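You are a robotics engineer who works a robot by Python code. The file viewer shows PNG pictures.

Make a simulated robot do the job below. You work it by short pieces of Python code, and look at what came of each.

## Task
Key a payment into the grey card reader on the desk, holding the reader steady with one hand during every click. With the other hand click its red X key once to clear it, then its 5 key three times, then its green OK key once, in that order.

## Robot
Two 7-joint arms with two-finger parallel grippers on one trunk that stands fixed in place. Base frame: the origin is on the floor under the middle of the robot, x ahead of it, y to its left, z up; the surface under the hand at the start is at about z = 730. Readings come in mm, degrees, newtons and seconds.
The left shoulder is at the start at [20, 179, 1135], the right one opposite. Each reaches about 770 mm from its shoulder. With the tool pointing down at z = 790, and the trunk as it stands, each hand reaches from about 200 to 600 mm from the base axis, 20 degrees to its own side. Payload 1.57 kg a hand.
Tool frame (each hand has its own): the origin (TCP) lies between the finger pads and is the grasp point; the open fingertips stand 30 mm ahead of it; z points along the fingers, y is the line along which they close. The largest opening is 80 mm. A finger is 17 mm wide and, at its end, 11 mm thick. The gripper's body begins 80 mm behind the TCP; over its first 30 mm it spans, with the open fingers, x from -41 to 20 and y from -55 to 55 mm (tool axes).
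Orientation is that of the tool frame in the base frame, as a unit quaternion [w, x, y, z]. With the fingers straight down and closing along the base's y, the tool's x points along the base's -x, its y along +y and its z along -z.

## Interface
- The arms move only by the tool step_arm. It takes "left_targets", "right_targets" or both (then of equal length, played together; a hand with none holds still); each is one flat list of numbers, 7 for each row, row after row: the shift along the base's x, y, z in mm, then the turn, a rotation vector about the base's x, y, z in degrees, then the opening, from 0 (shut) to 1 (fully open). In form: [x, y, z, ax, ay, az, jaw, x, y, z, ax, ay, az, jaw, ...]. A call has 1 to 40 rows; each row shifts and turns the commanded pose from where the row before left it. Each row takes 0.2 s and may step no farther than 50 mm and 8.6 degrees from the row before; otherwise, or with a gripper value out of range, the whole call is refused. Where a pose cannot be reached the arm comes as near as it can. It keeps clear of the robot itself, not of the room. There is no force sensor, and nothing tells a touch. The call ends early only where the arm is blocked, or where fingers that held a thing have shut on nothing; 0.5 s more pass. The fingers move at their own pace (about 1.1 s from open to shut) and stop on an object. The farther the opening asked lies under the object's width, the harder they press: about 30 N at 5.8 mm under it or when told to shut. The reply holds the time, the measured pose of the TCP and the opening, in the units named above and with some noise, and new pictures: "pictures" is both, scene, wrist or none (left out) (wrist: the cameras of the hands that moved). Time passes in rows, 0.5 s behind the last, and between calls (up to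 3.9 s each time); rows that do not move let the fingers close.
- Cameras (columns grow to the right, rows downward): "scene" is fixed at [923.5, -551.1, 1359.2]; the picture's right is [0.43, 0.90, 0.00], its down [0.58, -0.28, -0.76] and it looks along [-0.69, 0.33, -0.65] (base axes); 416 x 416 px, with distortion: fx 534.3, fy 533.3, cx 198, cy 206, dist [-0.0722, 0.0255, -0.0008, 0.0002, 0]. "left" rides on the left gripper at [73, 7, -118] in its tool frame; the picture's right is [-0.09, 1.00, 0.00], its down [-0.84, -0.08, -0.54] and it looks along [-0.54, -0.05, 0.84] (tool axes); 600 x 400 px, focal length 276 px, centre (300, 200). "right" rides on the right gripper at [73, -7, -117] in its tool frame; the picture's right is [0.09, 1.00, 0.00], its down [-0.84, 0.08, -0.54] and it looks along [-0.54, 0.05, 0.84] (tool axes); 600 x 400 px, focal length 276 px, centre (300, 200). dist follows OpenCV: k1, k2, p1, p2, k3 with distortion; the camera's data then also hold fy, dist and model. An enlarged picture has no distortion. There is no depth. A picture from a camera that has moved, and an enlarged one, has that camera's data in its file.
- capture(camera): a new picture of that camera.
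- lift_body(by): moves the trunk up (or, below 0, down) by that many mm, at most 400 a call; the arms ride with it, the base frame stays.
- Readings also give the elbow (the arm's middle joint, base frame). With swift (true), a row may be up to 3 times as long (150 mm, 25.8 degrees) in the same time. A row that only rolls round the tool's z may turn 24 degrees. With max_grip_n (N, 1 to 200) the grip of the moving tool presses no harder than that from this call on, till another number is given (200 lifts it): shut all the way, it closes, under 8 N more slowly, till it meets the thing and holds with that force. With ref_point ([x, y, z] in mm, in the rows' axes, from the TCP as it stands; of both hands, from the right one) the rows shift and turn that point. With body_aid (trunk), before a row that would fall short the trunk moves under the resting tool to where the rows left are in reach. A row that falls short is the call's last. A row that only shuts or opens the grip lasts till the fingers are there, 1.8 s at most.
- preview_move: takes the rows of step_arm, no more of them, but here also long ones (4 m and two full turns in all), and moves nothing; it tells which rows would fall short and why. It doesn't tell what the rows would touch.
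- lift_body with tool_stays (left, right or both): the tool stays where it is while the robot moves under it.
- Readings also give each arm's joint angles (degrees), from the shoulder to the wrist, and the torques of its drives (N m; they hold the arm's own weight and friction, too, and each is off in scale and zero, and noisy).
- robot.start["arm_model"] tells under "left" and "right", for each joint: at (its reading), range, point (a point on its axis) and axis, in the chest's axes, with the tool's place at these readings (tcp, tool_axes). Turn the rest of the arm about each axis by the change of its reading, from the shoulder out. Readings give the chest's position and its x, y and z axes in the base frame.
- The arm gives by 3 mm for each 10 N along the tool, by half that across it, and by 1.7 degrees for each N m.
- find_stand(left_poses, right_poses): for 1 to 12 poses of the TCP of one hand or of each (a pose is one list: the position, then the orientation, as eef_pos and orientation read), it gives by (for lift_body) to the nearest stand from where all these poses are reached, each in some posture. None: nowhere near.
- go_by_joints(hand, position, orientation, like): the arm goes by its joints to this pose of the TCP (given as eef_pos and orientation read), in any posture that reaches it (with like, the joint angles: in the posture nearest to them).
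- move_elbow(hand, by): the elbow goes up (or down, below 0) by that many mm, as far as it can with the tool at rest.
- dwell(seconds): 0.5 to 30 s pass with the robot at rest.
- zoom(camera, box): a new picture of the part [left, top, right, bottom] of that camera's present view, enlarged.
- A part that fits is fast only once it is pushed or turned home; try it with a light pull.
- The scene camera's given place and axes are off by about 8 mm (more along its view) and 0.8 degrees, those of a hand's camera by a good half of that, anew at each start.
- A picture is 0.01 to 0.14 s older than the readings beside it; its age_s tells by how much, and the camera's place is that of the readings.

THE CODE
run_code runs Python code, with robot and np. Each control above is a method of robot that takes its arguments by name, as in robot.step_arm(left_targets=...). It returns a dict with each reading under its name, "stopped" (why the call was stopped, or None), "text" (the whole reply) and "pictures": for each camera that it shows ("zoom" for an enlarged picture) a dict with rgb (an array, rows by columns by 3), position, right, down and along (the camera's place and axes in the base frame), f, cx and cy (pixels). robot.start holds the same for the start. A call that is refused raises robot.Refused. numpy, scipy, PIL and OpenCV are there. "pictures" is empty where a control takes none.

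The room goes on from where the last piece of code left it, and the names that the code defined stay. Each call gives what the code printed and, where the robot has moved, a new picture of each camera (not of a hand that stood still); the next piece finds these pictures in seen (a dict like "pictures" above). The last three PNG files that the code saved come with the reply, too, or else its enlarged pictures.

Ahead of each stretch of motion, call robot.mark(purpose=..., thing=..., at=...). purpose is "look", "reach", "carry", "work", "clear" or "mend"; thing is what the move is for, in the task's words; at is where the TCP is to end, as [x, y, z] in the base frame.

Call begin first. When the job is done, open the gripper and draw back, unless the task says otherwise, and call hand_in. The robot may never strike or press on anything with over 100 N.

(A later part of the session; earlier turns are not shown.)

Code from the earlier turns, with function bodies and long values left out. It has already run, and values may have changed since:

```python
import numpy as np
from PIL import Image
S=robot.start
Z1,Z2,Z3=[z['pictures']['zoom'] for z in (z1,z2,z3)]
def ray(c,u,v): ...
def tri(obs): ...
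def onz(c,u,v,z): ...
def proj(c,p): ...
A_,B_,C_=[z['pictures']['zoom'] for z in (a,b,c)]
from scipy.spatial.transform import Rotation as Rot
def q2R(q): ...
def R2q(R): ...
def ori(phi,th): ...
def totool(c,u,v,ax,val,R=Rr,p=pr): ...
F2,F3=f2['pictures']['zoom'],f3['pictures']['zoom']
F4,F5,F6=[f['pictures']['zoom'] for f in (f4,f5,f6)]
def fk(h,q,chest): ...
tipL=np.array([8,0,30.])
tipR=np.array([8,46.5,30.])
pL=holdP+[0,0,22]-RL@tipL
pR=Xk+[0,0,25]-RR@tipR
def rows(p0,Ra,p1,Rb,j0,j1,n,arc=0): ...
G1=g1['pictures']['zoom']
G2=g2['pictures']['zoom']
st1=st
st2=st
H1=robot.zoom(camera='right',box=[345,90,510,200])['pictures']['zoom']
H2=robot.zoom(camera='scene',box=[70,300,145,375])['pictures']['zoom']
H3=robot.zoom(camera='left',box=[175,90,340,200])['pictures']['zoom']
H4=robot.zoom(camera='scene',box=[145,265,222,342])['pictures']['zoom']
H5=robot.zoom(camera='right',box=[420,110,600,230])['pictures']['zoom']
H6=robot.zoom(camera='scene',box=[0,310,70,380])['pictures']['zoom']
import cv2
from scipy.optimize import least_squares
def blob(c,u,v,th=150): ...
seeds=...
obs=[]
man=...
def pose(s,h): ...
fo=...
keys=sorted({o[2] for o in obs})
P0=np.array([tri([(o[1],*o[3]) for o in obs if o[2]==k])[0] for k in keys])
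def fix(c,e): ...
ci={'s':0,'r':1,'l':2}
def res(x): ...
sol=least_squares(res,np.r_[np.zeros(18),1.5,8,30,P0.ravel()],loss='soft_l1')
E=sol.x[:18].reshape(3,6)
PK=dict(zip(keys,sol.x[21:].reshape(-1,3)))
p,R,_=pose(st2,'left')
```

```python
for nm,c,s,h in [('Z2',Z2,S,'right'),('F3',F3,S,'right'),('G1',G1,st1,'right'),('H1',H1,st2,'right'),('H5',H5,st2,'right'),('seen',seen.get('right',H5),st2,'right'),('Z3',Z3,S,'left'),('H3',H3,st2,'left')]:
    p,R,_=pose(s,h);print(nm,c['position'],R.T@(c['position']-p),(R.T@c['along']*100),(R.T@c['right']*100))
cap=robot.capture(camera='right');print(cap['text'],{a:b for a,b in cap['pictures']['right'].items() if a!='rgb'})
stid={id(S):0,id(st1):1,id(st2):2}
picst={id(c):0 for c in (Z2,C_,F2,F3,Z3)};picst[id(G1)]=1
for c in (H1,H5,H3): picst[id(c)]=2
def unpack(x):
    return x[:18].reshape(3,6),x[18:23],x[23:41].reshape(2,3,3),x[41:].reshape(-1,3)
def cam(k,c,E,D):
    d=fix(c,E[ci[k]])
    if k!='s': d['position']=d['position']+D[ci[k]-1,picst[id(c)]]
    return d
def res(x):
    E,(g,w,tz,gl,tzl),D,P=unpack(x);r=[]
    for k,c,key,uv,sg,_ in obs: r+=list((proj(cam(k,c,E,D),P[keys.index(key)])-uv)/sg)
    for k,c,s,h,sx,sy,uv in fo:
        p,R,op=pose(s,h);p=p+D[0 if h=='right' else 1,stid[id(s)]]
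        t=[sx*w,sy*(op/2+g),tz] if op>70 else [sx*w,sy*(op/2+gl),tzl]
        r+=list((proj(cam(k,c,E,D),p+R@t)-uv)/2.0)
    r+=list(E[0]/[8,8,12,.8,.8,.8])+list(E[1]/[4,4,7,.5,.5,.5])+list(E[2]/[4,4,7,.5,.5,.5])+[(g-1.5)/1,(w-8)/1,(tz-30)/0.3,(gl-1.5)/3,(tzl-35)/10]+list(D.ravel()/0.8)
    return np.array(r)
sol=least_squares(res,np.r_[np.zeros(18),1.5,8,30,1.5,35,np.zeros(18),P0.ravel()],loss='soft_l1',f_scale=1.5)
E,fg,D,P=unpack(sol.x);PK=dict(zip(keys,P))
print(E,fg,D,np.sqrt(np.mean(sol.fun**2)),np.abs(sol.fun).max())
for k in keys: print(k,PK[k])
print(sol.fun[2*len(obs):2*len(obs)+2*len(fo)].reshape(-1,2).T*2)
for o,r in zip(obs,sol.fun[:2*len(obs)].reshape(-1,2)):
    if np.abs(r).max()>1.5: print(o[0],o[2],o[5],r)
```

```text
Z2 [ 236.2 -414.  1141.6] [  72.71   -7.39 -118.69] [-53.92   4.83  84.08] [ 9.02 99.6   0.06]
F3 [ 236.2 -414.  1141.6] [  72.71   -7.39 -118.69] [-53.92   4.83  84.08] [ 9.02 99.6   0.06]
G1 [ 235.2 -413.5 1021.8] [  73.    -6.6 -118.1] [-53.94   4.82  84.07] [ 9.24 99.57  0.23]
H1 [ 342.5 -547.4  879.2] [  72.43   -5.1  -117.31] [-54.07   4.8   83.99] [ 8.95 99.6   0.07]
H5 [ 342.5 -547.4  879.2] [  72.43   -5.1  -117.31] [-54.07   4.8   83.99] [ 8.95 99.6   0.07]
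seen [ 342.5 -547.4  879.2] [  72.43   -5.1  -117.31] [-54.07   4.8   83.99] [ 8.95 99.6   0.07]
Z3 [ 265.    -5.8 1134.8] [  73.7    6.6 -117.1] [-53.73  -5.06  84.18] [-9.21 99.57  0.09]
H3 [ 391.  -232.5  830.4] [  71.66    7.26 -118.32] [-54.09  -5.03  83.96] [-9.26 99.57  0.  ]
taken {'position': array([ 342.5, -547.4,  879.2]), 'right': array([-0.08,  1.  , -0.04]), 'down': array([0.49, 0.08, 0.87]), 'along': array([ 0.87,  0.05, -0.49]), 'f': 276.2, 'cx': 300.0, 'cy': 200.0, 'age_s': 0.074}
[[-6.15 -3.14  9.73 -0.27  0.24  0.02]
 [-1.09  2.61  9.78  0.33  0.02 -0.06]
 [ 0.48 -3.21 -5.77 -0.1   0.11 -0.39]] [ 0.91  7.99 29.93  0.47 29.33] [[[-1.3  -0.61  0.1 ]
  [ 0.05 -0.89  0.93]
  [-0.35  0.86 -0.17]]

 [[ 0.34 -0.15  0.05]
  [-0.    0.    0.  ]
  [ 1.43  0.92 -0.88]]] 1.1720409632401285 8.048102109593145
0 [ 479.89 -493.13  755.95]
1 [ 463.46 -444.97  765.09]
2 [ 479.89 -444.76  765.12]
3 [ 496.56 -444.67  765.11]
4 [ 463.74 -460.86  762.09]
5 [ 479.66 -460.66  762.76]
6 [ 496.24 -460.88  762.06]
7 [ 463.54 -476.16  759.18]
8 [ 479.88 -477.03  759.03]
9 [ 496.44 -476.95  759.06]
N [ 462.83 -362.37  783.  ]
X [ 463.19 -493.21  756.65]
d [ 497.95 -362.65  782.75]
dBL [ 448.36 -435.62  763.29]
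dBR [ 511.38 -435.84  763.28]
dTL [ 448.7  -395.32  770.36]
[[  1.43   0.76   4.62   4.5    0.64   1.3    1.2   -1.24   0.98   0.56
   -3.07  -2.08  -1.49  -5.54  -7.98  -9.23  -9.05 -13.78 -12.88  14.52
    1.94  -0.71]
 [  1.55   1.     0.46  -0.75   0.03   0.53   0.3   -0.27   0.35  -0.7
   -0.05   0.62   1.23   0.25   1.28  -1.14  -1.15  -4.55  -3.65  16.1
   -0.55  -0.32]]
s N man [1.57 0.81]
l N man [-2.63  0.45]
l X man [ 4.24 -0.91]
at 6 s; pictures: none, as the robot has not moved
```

```python
def frompic(c,h,s):
    R=q2R(s[h+'_orientation'])
    return c['position']-R@np.array([73,-6.8,-117.6] if h=='right' else [73,6.8,-117.6])
settled={(id(S),'right'):frompic(Z2,'right',S),(id(S),'left'):frompic(Z3,'left',S),(id(st1),'right'):frompic(G1,'right',st1),(id(st2),'right'):frompic(H1,'right',st2),(id(st2),'left'):frompic(H3,'left',st2)}
print(settled,pL,pR)
def pose(s,h): return settled.get((id(s),h),np.array(s[h+'_eef_pos'])),q2R(s[h+'_orientation']),s[h+'_opening']
fo=[f for f in fo if f[1] is not H4]+[('s',H4,st2,'left',1,-1,(196,126)),('s',H4,st2,'left',-1,1,(243,139))]
sol=least_squares(res,np.r_[np.zeros(18),1.5,8,30,1.5,35,np.zeros(18),P0.ravel()],loss='soft_l1',f_scale=1.5)
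E,fg,D,P=unpack(sol.x);PK=dict(zip(keys,P))
print(E,fg,D,np.sqrt(np.mean(sol.fun**2)),np.abs(sol.fun).max())
for k in keys: print(k,PK[k])
print(sol.fun[2*len(obs):2*len(obs)+2*len(fo)].reshape(-1,2).T*2)
for o,r in zip(obs,sol.fun[:2*len(obs)].reshape(-1,2)):
    if np.abs(r).max()>1.5: print(o[0],o[2],o[5],r)
# overlay
def ov(k,c,pts):
    im=np.ascontiguousarray(c['rgb'].copy());cc=cam(k,c,E,D)
    for p,col in pts:
        u=proj(cc,p)
        if np.abs(u).max()<2000: cv2.circle(im,(int(u[0]),int(u[1])),2,col,-1)
    return im
p,R,_=pose(st2,'right');p=p+D[0,2]
pts=[(p+R@[sx*8,y,30],(255,255,0)) for sx in (1,-1) for y in (41,51.5)]+[(PK[k],(0,255,255)) for k in keys]
pts+=[(p+R@[8,y,30]-[0,0,22],(0,0,255)) for y in (41,51.5)]
Image.fromarray(np.hstack([ov('r',H1,pts),ov('l',H3,pts),ov('s',H2,pts)[:400]])).save('ov.png')
```

```text
{(140664836016320, 'right'): array([ 309.19, -407.29, 1023.99]), (140664836016320, 'left'): array([ 338. ,  -12.6, 1017.2]), (140664732659392, 'right'): array([ 308.2, -406.7,  904.2]), (140664736660544, 'right'): array([ 461.73, -540.6 ,  808.9 ]), (140664736660544, 'left'): array([ 470.54, -345.93,  826.91])} [ 471.19 -344.61  826.55] [ 460.98 -540.5   808.74]
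[[-2.83 -0.79  9.8  -0.09 -0.02  0.1 ]
 [-1.3   3.74  8.86  0.45 -0.02 -0.12]
 [ 0.71 -0.91 -9.62  0.03  0.29 -0.26]] [ 0.78  8.05 29.94  1.   29.11] [[[-0.81 -0.29 -0.21]
  [ 0.05 -0.72  0.88]
  [-0.39  0.45  0.05]]

 [[ 0.51 -0.01  0.16]
  [-0.   -0.   -0.  ]
  [ 0.63  0.54 -0.85]]] 0.5502690984849559 6.716252103430804
0 [ 480.16 -493.43  756.56]
1 [ 463.64 -445.19  765.75]
2 [ 480.12 -444.98  765.76]
3 [ 496.8  -444.9   765.75]
4 [ 463.94 -461.1   762.73]
5 [ 479.91 -460.91  763.39]
6 [ 496.54 -461.11  762.68]
7 [ 463.75 -476.44  759.81]
8 [ 480.14 -477.3   759.64]
9 [ 496.7  -477.15  759.67]
N [ 462.82 -362.7   783.81]
X [ 463.43 -493.55  757.24]
d [ 498.13 -362.81  783.56]
dBL [ 448.44 -435.82  763.99]
dBR [ 511.69 -436.04  763.88]
dTL [ 448.62 -395.52  771.25]
[[ 0.52 -0.2   0.06 -0.05  0.32  0.2   0.14 -1.43  0.68  0.06 -0.51 -0.36
   0.23  0.24 -0.51  0.2  -0.06 -1.22  0.19  1.43 -0.82]
 [ 0.86  1.39  0.22  0.1  -0.08  0.43  0.18 -0.25  0.3  -0.7  -0.48  0.42
   0.99  0.01  0.25 -1.92 -2.03  0.54  0.25  0.58  0.31]]
l X man [ 6.72 -0.94]
at 6 s; pictures: ov.png
```

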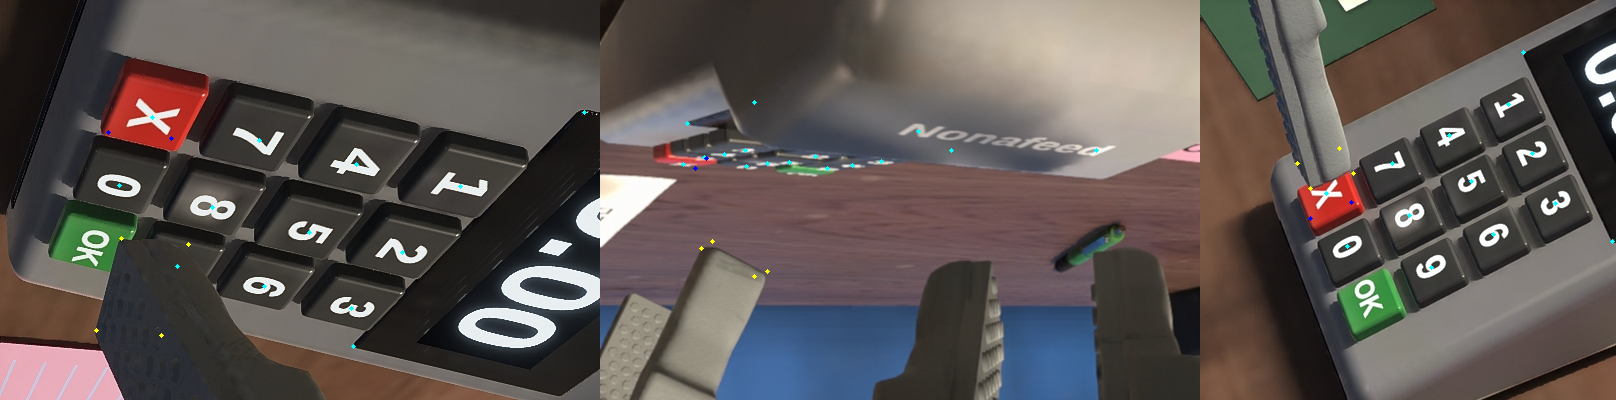

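```python
dl=np.array([[-1.5,0.3,-7],[-1.5,0.5,-8],[-0.5,0.2,-4],[0.2,-0.3,-2],[0.2,-0.3,-1.5]])
pL2=pL+dl.sum(0)
robot.mark(purpose='work',thing='grey card reader: hold it steady',at=[float(v) for v in pL2])
st=robot.step_arm(left_targets=[float(v) for d in dl for v in list(d)+[0,0,0,0.2]])
print(st['text'],pL2);st3=st
I3=robot.zoom(camera='left',box=[215,110,380,220])['pictures']['zoom']
I4=robot.zoom(camera='scene',box=[145,265,222,342])['pictures']['zoom']
I1=robot.zoom(camera='right',box=[345,90,510,200])['pictures']['zoom']
print(frompic(I3,'left',st),frompic(I1,'right',st))
def jt(h,s,tip):
    p,R,P,AX=fk(h,s[h+'_joint angles'],np.array(s['chest position']));t=p+R@tip
    return np.array([np.cross(a,t-q) for a,q in zip(AX,P)])/1000
J=jt('left',st,tipL);dt=np.array(st['left_joint torques'])-st2['left_joint torques']
print(J.T,dt,np.linalg.lstsq(J,-dt,rcond=None)[0])
```

```text
clock: 6.9
left_eef_pos: [468.3, -343.8, 806.4]
left_orientation: [0.431, 0.387, 0.788, -0.212]
left_opening: 15.4
left_joint angles: [76.0, -20.9, -92.5, 55.4, 40.7, -35.9, 45.6]
left_joint torques: [8.29, -1.58, 2.64, 0.21, 0.19, -0.31, 0.01]
left_elbow: [274.8, 50.9, 952.9]
right_eef_pos: [461.0, -541.0, 809.0]
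right_orientation: [0.239, -0.001, 0.971, -0.001]
right_opening: 80.1
right_joint angles: [40.6, 68.8, -20.4, 66.8, 73.1, -76.2, -15.1]
right_joint torques: [8.37, 9.66, 5.01, 2.13, 0.11, 0.41, -0.08]
right_elbow: [114.4, -447.5, 944.6]
left joints allow a turn about the tool's z of: [230.0, -60.0]
trunk travel left (down, up): [-68.0, 502.0]
chest position: [0.2, 1.2, 1015.6]
chest axes: [[1.0, 0.0, 0.0005], [0.0, 1.0, -0.0003], [-0.0005, 0.0003, 1.0]] [ 468.09 -344.21  804.05]
[ 468.9  -344.31  807.37] [ 461.23 -540.8   809.8 ]
[[ 0.23  0.52  0.04 -0.41 -0.12 -0.08 -0.01]
 [ 0.    0.5  -0.11 -0.24 -0.02 -0.18 -0.  ]
 [ 0.46 -0.13  0.33  0.08 -0.08  0.14  0.  ]] [-3.44 -0.08 -2.28 -0.63  0.55 -0.87  0.  ] [-1.93  4.1   8.56]
at 7 s; pictures: scene, left, 058_zoom.png, 059_zoom.png, 060_zoom.png
```

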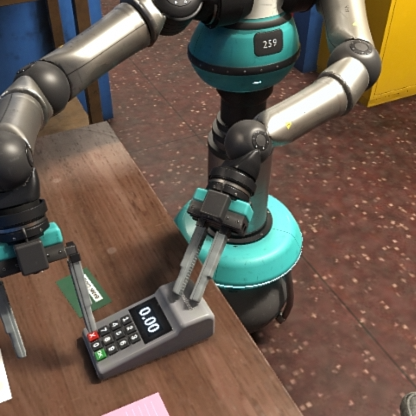

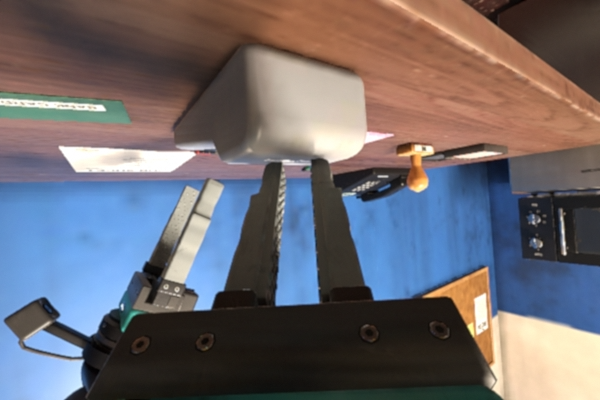

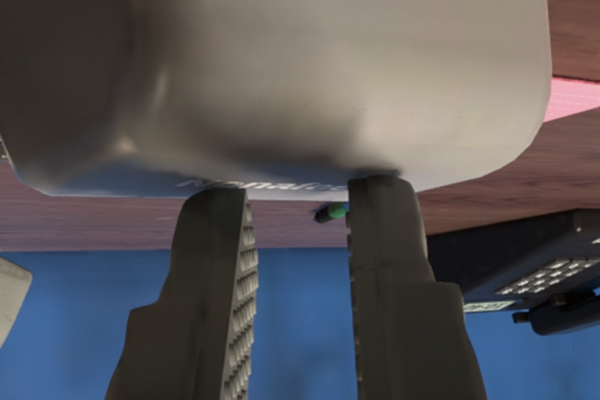

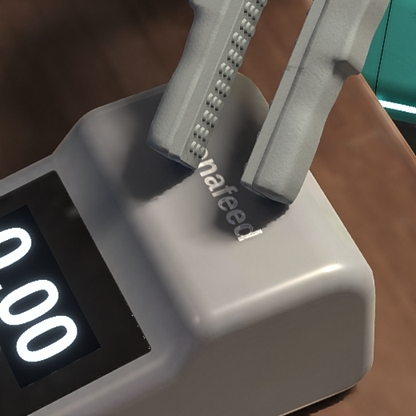

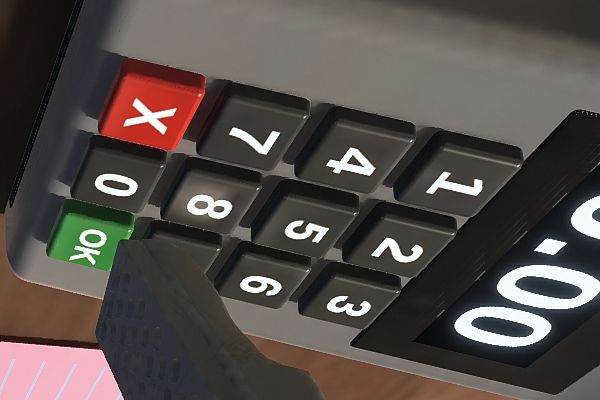

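```python
nrm=np.array([0,-0.185,0.983])
tip=np.array([468.2,-493.1,778.7])      # right fingertip edge as now commanded
off=pR-tip
K={'X':np.array([462.0,-494.0,756.8]),'5':np.array([478.6,-461.6,762.8]),'OK':np.array([495.4,-493.9,756.7])}
def rpath(pts):
    global tip
    out=[]
    for p in pts: out+=list(p-tip)+[0,0,0,1];tip=p
    return [float(v) for v in out]
k=K['X']
robot.mark(purpose='work',thing='red X key: click once',at=[float(v) for v in k-4.5*nrm+off])
sb=robot.step_arm(right_targets=rpath([k+16*nrm+[3,1,0],k+9*nrm+[0.3,0,0],k+3*nrm,k-1*nrm,k-4.5*nrm]))
J1=robot.zoom(camera='right',box=[345,125,480,215])['pictures']['zoom']
cmd=tip+off
su=robot.step_arm(right_targets=rpath([k+3*nrm,k+11*nrm]))
print(sb['text'],cmd);print(su['right_eef_pos'],su['right_joint torques'],su['clock'])
J=jt('right',sb,tipR)
for ref in (st3,su): print(np.linalg.lstsq(J,-(np.array(sb['right_joint torques'])-ref['right_joint torques']),rcond=None)[0])
J2=robot.zoom(camera='right',box=[345,100,510,210])['pictures']['zoom']
J3=robot.zoom(camera='scene',box=[70,275,190,395])['pictures']['zoom']
```

```text
clock: 8.4
left_eef_pos: [468.2, -343.8, 806.4]
left_orientation: [0.431, 0.387, 0.788, -0.212]
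left_opening: 15.4
left_joint angles: [76.0, -20.9, -92.5, 55.4, 40.6, -35.9, 45.7]
left_joint torques: [8.92, -2.09, 2.82, 0.1, 0.32, -0.33, -0.03]
left_elbow: [274.8, 50.9, 952.9]
right_eef_pos: [453.4, -541.5, 784.2]
right_orientation: [0.243, 0.001, 0.97, 0.001]
right_opening: 80.1
right_joint angles: [34.3, 69.6, -19.0, 67.6, 75.2, -71.5, -15.4]
right_joint torques: [6.41, 9.67, 4.19, 1.77, -0.02, 0.16, -0.14]
right_elbow: [104.2, -449.5, 937.7]
right joints allow a turn about the tool's z of: [190.0, -150.0]
trunk travel left (down, up): [-68.0, 502.0]
chest position: [-0.5, 0.2, 1016.1]
chest axes: [[1.0, 0.0, 0.0006], [0.0, 1.0, -0.0005], [-0.0006, 0.0005, 1.0]] [ 454.78 -540.57  782.42]
[455.7, -544.9, 797.4] [8.15, 10.46, 5.28, 2.26, 0.2, 0.48, 0.0] 9.2
[1.81 0.33 2.33]
[0.34 0.09 3.41]
at 9 s; pictures: scene, right, 063_zoom.png, 065_zoom.png, 066_zoom.png
```

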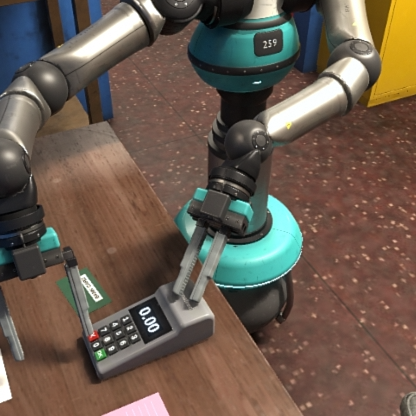

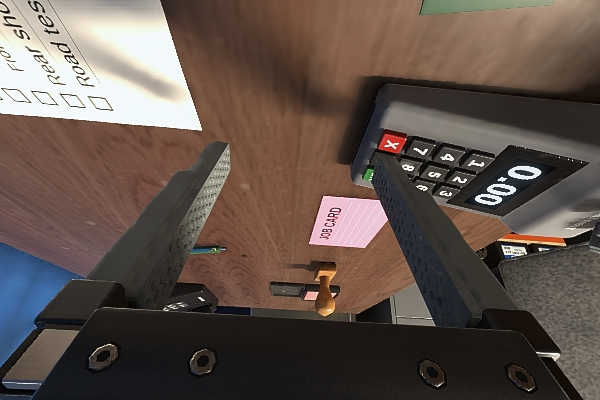

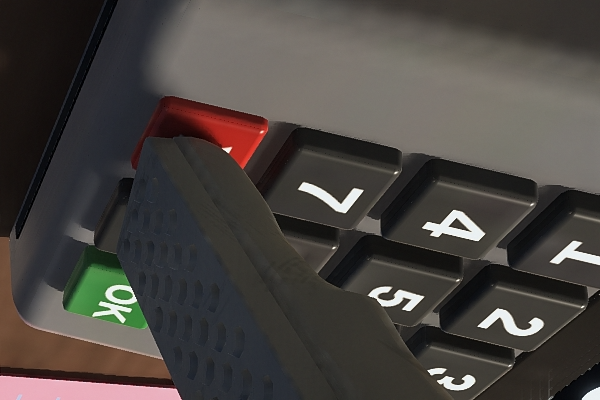

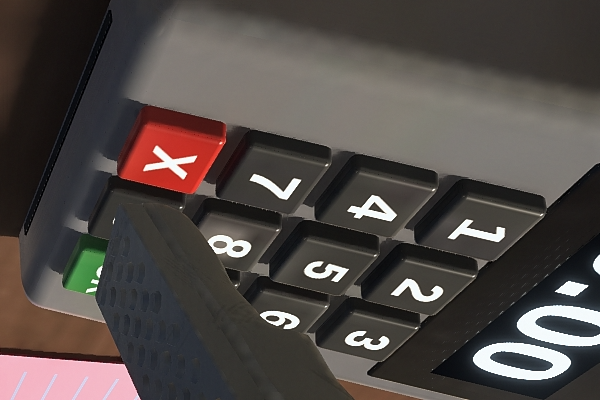

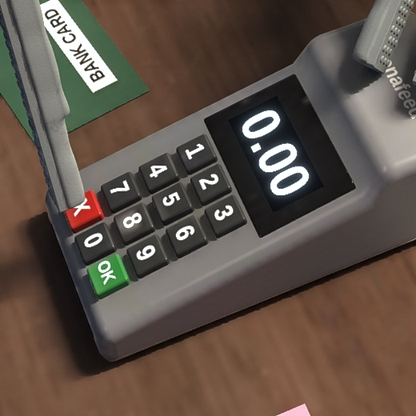

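```python
def crop(c,box,s=4): return np.array(Image.fromarray(c['rgb']).crop(box).resize(((box[2]-box[0])*s,(box[3]-box[1])*s),Image.BICUBIC))
def gam(a,g=0.7): return (255*(a/255.)**g).astype(np.uint8)
Image.fromarray(gam(np.vstack([crop(J1,(110,75,430,205)),crop(J2,(90,90,410,220))]))).save('xk.png')
for c,s in ((J1,sb),(J2,su)): print(frompic(c,'right',s))
print(J.T)
```

```text
[ 454.53 -541.51  784.42]
[ 455.98 -544.4   796.75]
[[ 0.26 -0.18  0.15  0.1   0.05  0.21  0.04]
 [ 0.   -0.47 -0.08  0.28  0.22 -0.06  0.01]
 [ 0.44  0.26  0.35  0.13  0.07  0.09  0.02]]
at 9 s; pictures: xk.png
```

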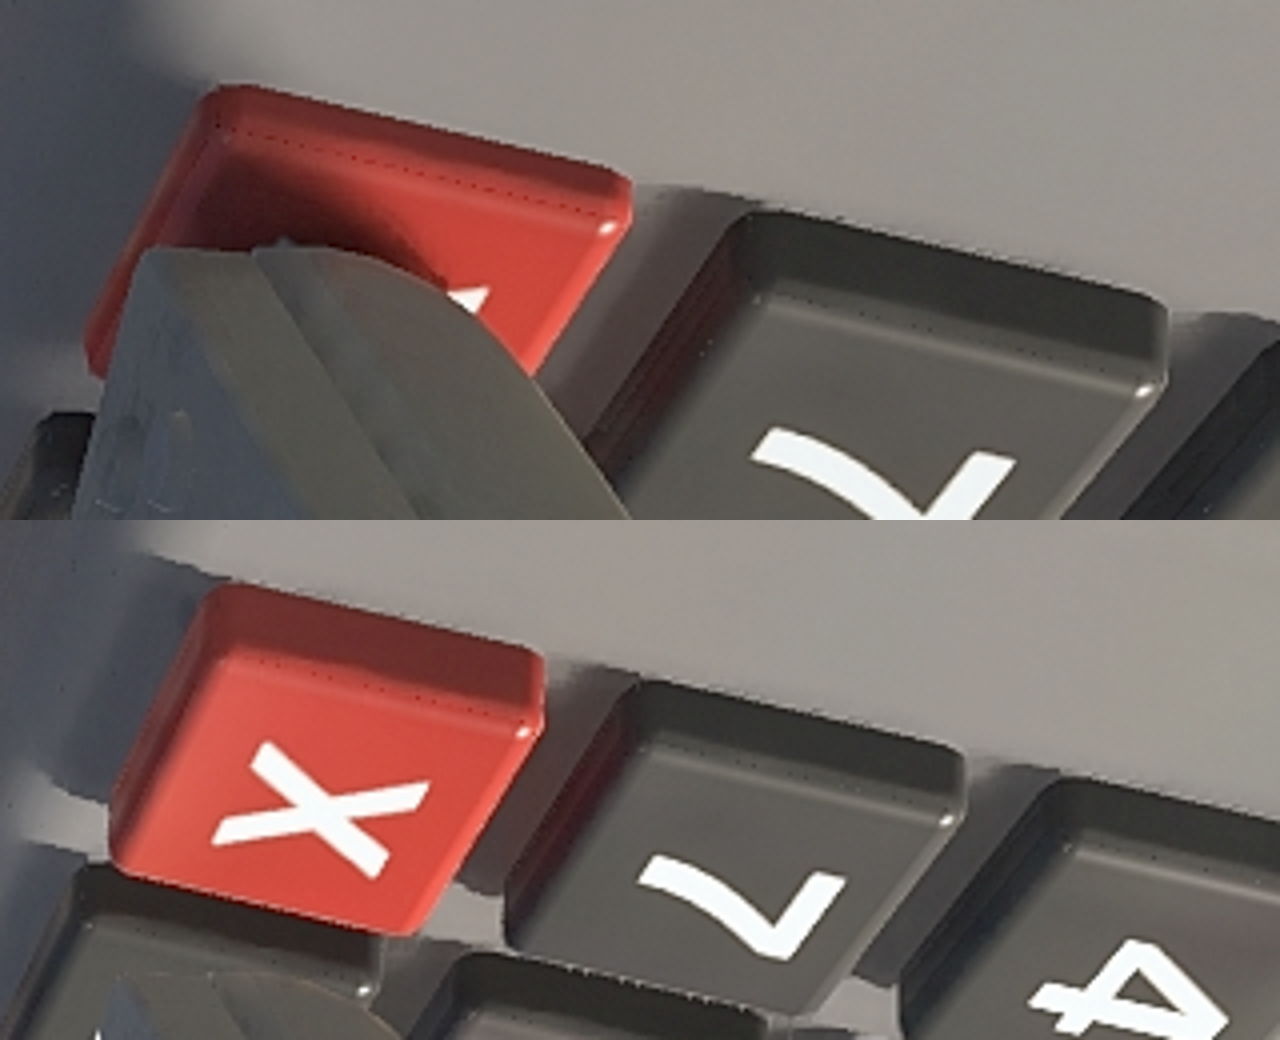

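```python
K['5']=np.array([478.6,-460.8,762.9]);k=K['5']
robot.mark(purpose='work',thing='5 key: first click',at=[float(v) for v in k-4.5*nrm+off])
t0=tip.copy();h=k+11*nrm
sb2=robot.step_arm(right_targets=rpath([t0+(h-t0)*0.3+1.5*nrm,t0+(h-t0)*0.75+1.5*nrm,k+9*nrm,k+3*nrm,k-1*nrm,k-4.5*nrm]))
L1=robot.zoom(camera='right',box=[345,125,480,215])['pictures']['zoom']
cmd=tip+off
su2=robot.step_arm(right_targets=rpath([k+2*nrm,k+7*nrm]))
print(sb2['right_eef_pos'],cmd,sb2['right_joint torques'],sb2['left_joint torques'],sb2['left_eef_pos'],sb2['stopped']);print(su2['right_eef_pos'],su2['right_joint torques'],su2['clock'])
L3=robot.zoom(camera='scene',box=[70,275,190,395])['pictures']['zoom']
Image.fromarray(L1['rgb']).save('a.png');Image.fromarray(gam(crop(L1,(90,60,410,210)))).save('b.png');Image.fromarray(L3['rgb']).save('c.png')
```

```text
[471.8, -509.5, 791.0] [ 471.38 -507.37  788.52] [7.24, 8.85, 4.55, 1.6, 0.13, 0.2, -0.19] [8.83, -2.09, 2.94, 0.09, 0.27, -0.37, 0.0] [468.2, -343.8, 806.4] None
[470.4, -509.1, 799.1] [8.43, 9.64, 5.31, 2.43, 0.16, 0.44, -0.03] 11.5
at 11 s; pictures: scene, right, a.png, b.png, c.png
```

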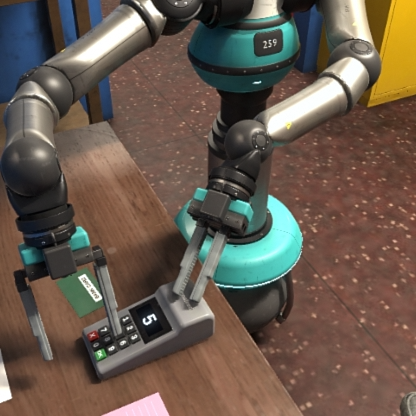

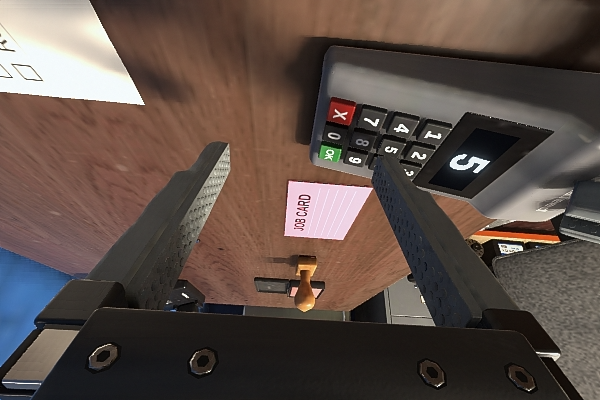

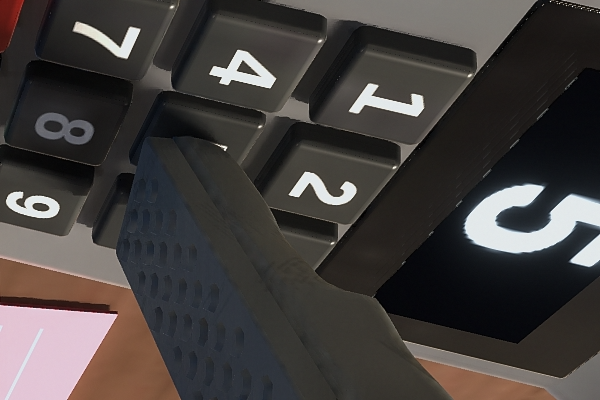

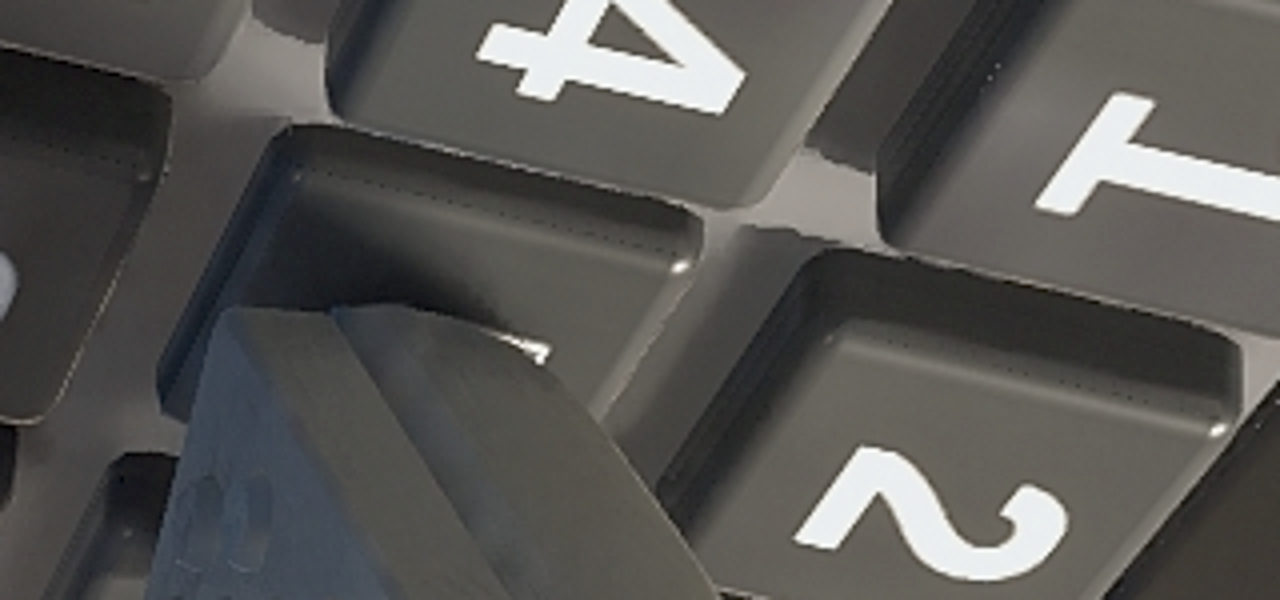

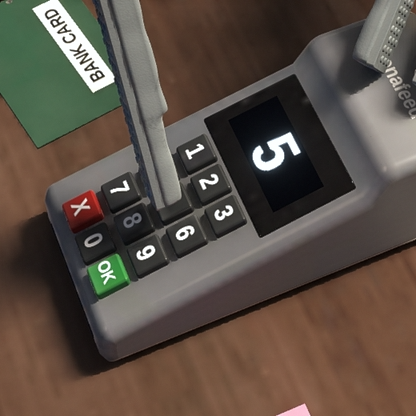

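```python
k=K['5']+[-0.2,0.8,0.15]
robot.mark(purpose='work',thing='5 key: second and third click',at=[float(v) for v in k+8*nrm+off])
one=[k+3*nrm,k-1*nrm,k-4.5*nrm,k-4.5*nrm,k+2*nrm,k+8*nrm]
su3=robot.step_arm(right_targets=rpath(one+one))
print(su3['text'])
L3=robot.zoom(camera='scene',box=[70,265,220,395])['pictures']['zoom']
L4=robot.zoom(camera='left',box=[215,110,380,220])['pictures']['zoom']
```

```text
clock: 14.2
left_eef_pos: [467.6, -345.0, 807.0]
left_orientation: [0.431, 0.387, 0.788, -0.212]
left_opening: 15.4
left_joint angles: [76.0, -21.0, -92.5, 55.3, 40.5, -35.9, 45.7]
left_joint torques: [8.66, -2.14, 2.53, 0.1, 0.34, -0.37, -0.02]
left_elbow: [271.8, 51.6, 952.9]
right_eef_pos: [470.9, -509.6, 800.1]
right_orientation: [0.241, 0.0, 0.971, 0.001]
right_opening: 80.1
right_joint angles: [38.4, 67.4, -20.5, 72.7, 70.9, -75.4, -8.7]
right_joint torques: [8.82, 9.49, 5.14, 2.24, -0.02, 0.38, -0.02]
right_elbow: [117.6, -442.2, 938.0]
right joints allow a turn about the tool's z of: [230.0, -160.0]
trunk travel left (down, up): [-68.0, 502.0]
chest position: [-0.3, 0.1, 1016.1]
chest axes: [[1.0, 0.0, 0.0004], [0.0, 1.0, -0.0003], [-0.0004, 0.0003, 1.0]]
at 14 s; pictures: scene, 074_zoom.png, 075_zoom.png
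```

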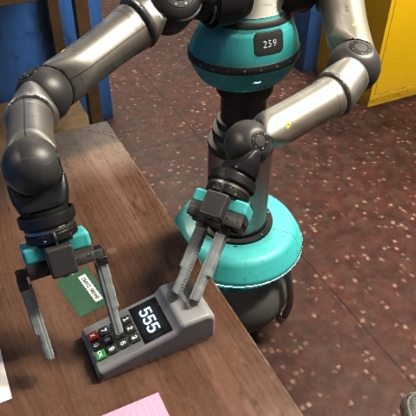

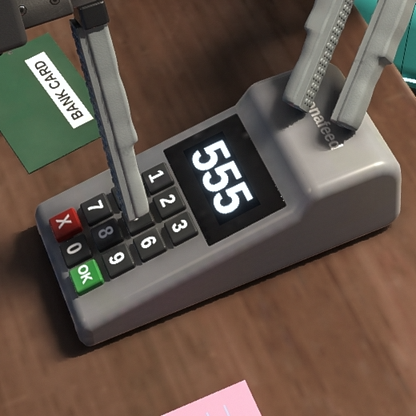

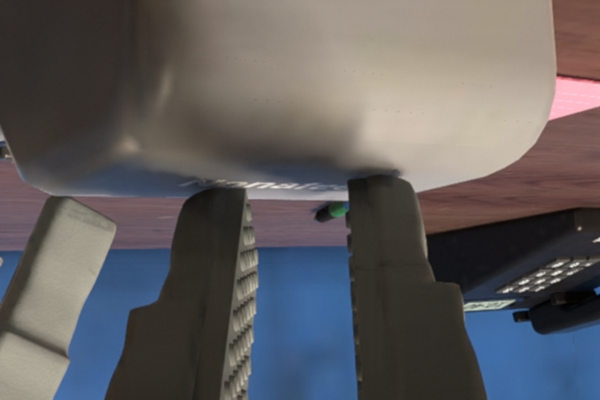

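```python
k=np.array([495.3,-492.9,756.9])
t0=tip.copy();h=k+11*nrm
rws=rpath([t0+(h-t0)*0.3+2*nrm,t0+(h-t0)*0.75+2*nrm,k+9*nrm,k+3*nrm,k-1*nrm,k-4.6*nrm,k-4.6*nrm,k+2*nrm,k+12*nrm])
pv=robot.preview_move(right_targets=rws)['text'];print(pv)
assert 'every row is in reach' in pv
robot.mark(purpose='work',thing='green OK key: click once',at=[float(v) for v in tip+off])
su4=robot.step_arm(right_targets=rws)
print(su4['text'])
L3=robot.zoom(camera='scene',box=[70,265,220,395])['pictures']['zoom']
L4=robot.zoom(camera='right',box=[345,80,555,220])['pictures']['zoom']
```

```text
every row is in reach
clock: 16.5
left_eef_pos: [467.5, -345.1, 807.0]
left_orientation: [0.431, 0.387, 0.788, -0.212]
left_opening: 15.4
left_joint angles: [76.0, -21.0, -92.5, 55.3, 40.5, -35.9, 45.7]
left_joint torques: [8.94, -1.5, 2.87, 0.59, 0.3, -0.42, 0.01]
left_elbow: [271.8, 51.6, 952.9]
right_eef_pos: [488.3, -545.5, 798.6]
right_orientation: [0.24, 0.0, 0.971, 0.001]
right_opening: 80.1
right_joint angles: [49.6, 61.5, -22.9, 55.7, 67.0, -76.8, -20.6]
right_joint torques: [9.56, 8.4, 4.32, 2.94, 0.24, 0.36, -0.02]
right_elbow: [150.7, -429.3, 939.3]
right joints allow a turn about the tool's z of: [200.0, -150.0]
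trunk travel left (down, up): [-68.0, 502.0]
chest position: [-0.3, 0.1, 1016.1]
chest axes: [[1.0, 0.0, 0.0004], [0.0, 1.0, -0.0003], [-0.0004, 0.0003, 1.0]]
at 16 s; pictures: scene, right, 079_zoom.png, 080_zoom.png
```

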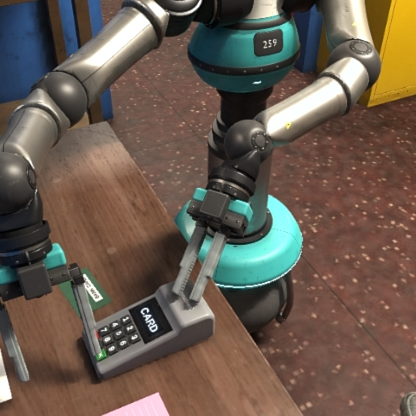

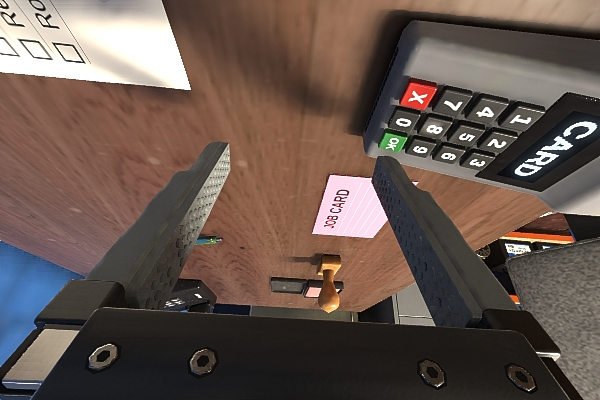

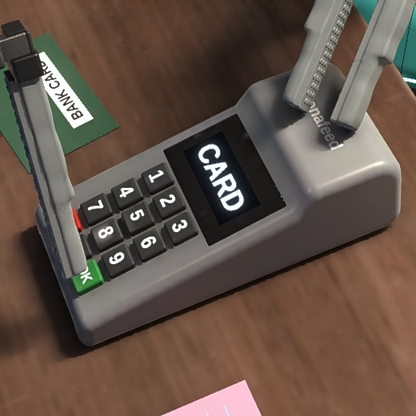

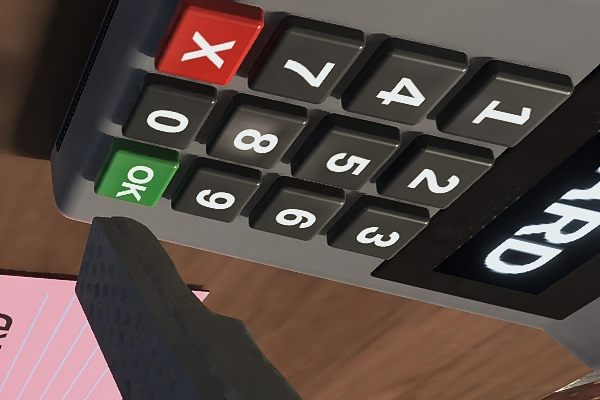

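```python
dl=[[0,0,8,0.2],[-4,7,20,0.2],[-10,20,28,0.45],[-13,28,26,0.7],[-12,26,18,0.9],[-6,14,8,1]]
dr=[[-2,0,10],[-9,2,22],[-17,5,30],[-20,6,30],[-16,5,20],[-8,2,8]]
rl=[float(v) for d in dl for v in d[:3]+[0,0,0,d[3]]];rr=[float(v) for d in dr for v in d+[0,0,0,1]]
pv=robot.preview_move(left_targets=rl,right_targets=rr)['text'];print(pv)
assert 'every row is in reach' in pv
robot.mark(purpose='clear',thing='grey card reader',at=[float(v) for v in pL2+np.array(dl)[:,:3].sum(0)])
se=robot.step_arm(left_targets=rl,right_targets=rr);print(se['text'])
ze=robot.zoom(camera='scene',box=[65,255,225,415])
```

```text
every row is in reach
clock: 18.2
left_eef_pos: [423.8, -249.9, 909.3]
left_orientation: [0.43, 0.384, 0.79, -0.209]
left_opening: 80.1
left_joint angles: [86.8, 1.5, -85.1, 97.1, 43.3, -56.1, 55.6]
left_joint torques: [12.49, -1.1, 6.79, -0.26, -0.36, 0.58, -0.08]
left_elbow: [313.2, 159.2, 999.9]
right_eef_pos: [415.1, -525.5, 918.0]
right_orientation: [0.24, 0.0, 0.971, 0.0]
right_opening: 80.1
right_joint angles: [44.5, 80.6, -17.2, 80.3, 81.1, -88.1, -6.8]
right_joint torques: [7.53, 8.46, 5.07, 0.92, -0.04, 0.32, -0.12]
right_elbow: [77.6, -465.2, 993.2]
left joints allow a turn about the tool's z of: [220.0, -150.0]
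right joints allow a turn about the tool's z of: [180.0, -160.0]
trunk travel left (down, up): [-68.0, 502.0]
chest position: [-0.3, -0.1, 1015.5]
chest axes: [[1.0, 0.0, -0.0001], [0.0, 1.0, 0.0], [0.0001, 0.0, 1.0]]
at 18 s; pictures: scene, right, left, 084_zoom.png
```

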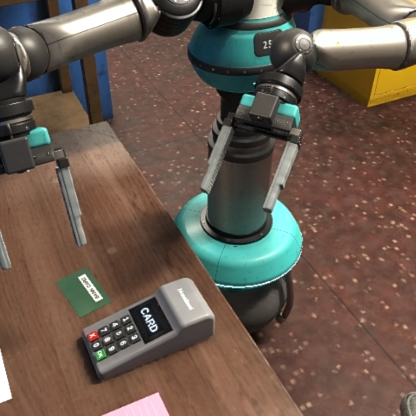

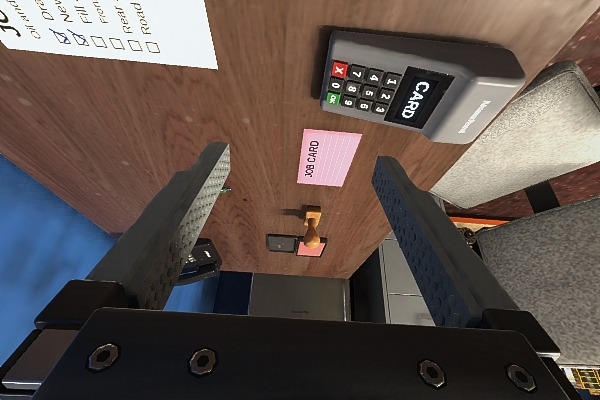

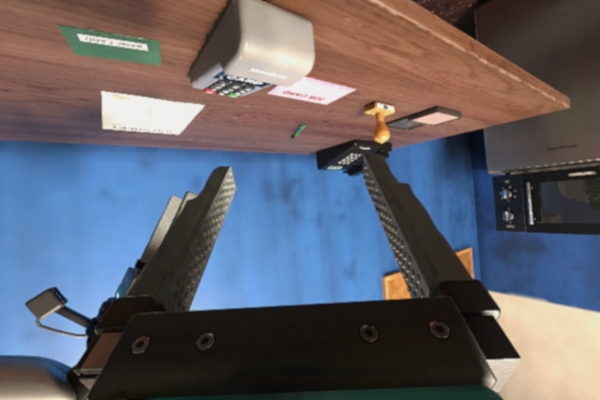

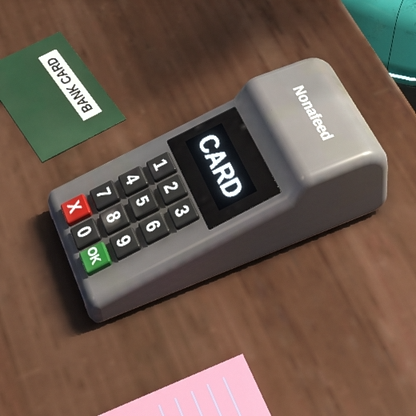

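Request:
hand_in()

```text
Handed in.
```

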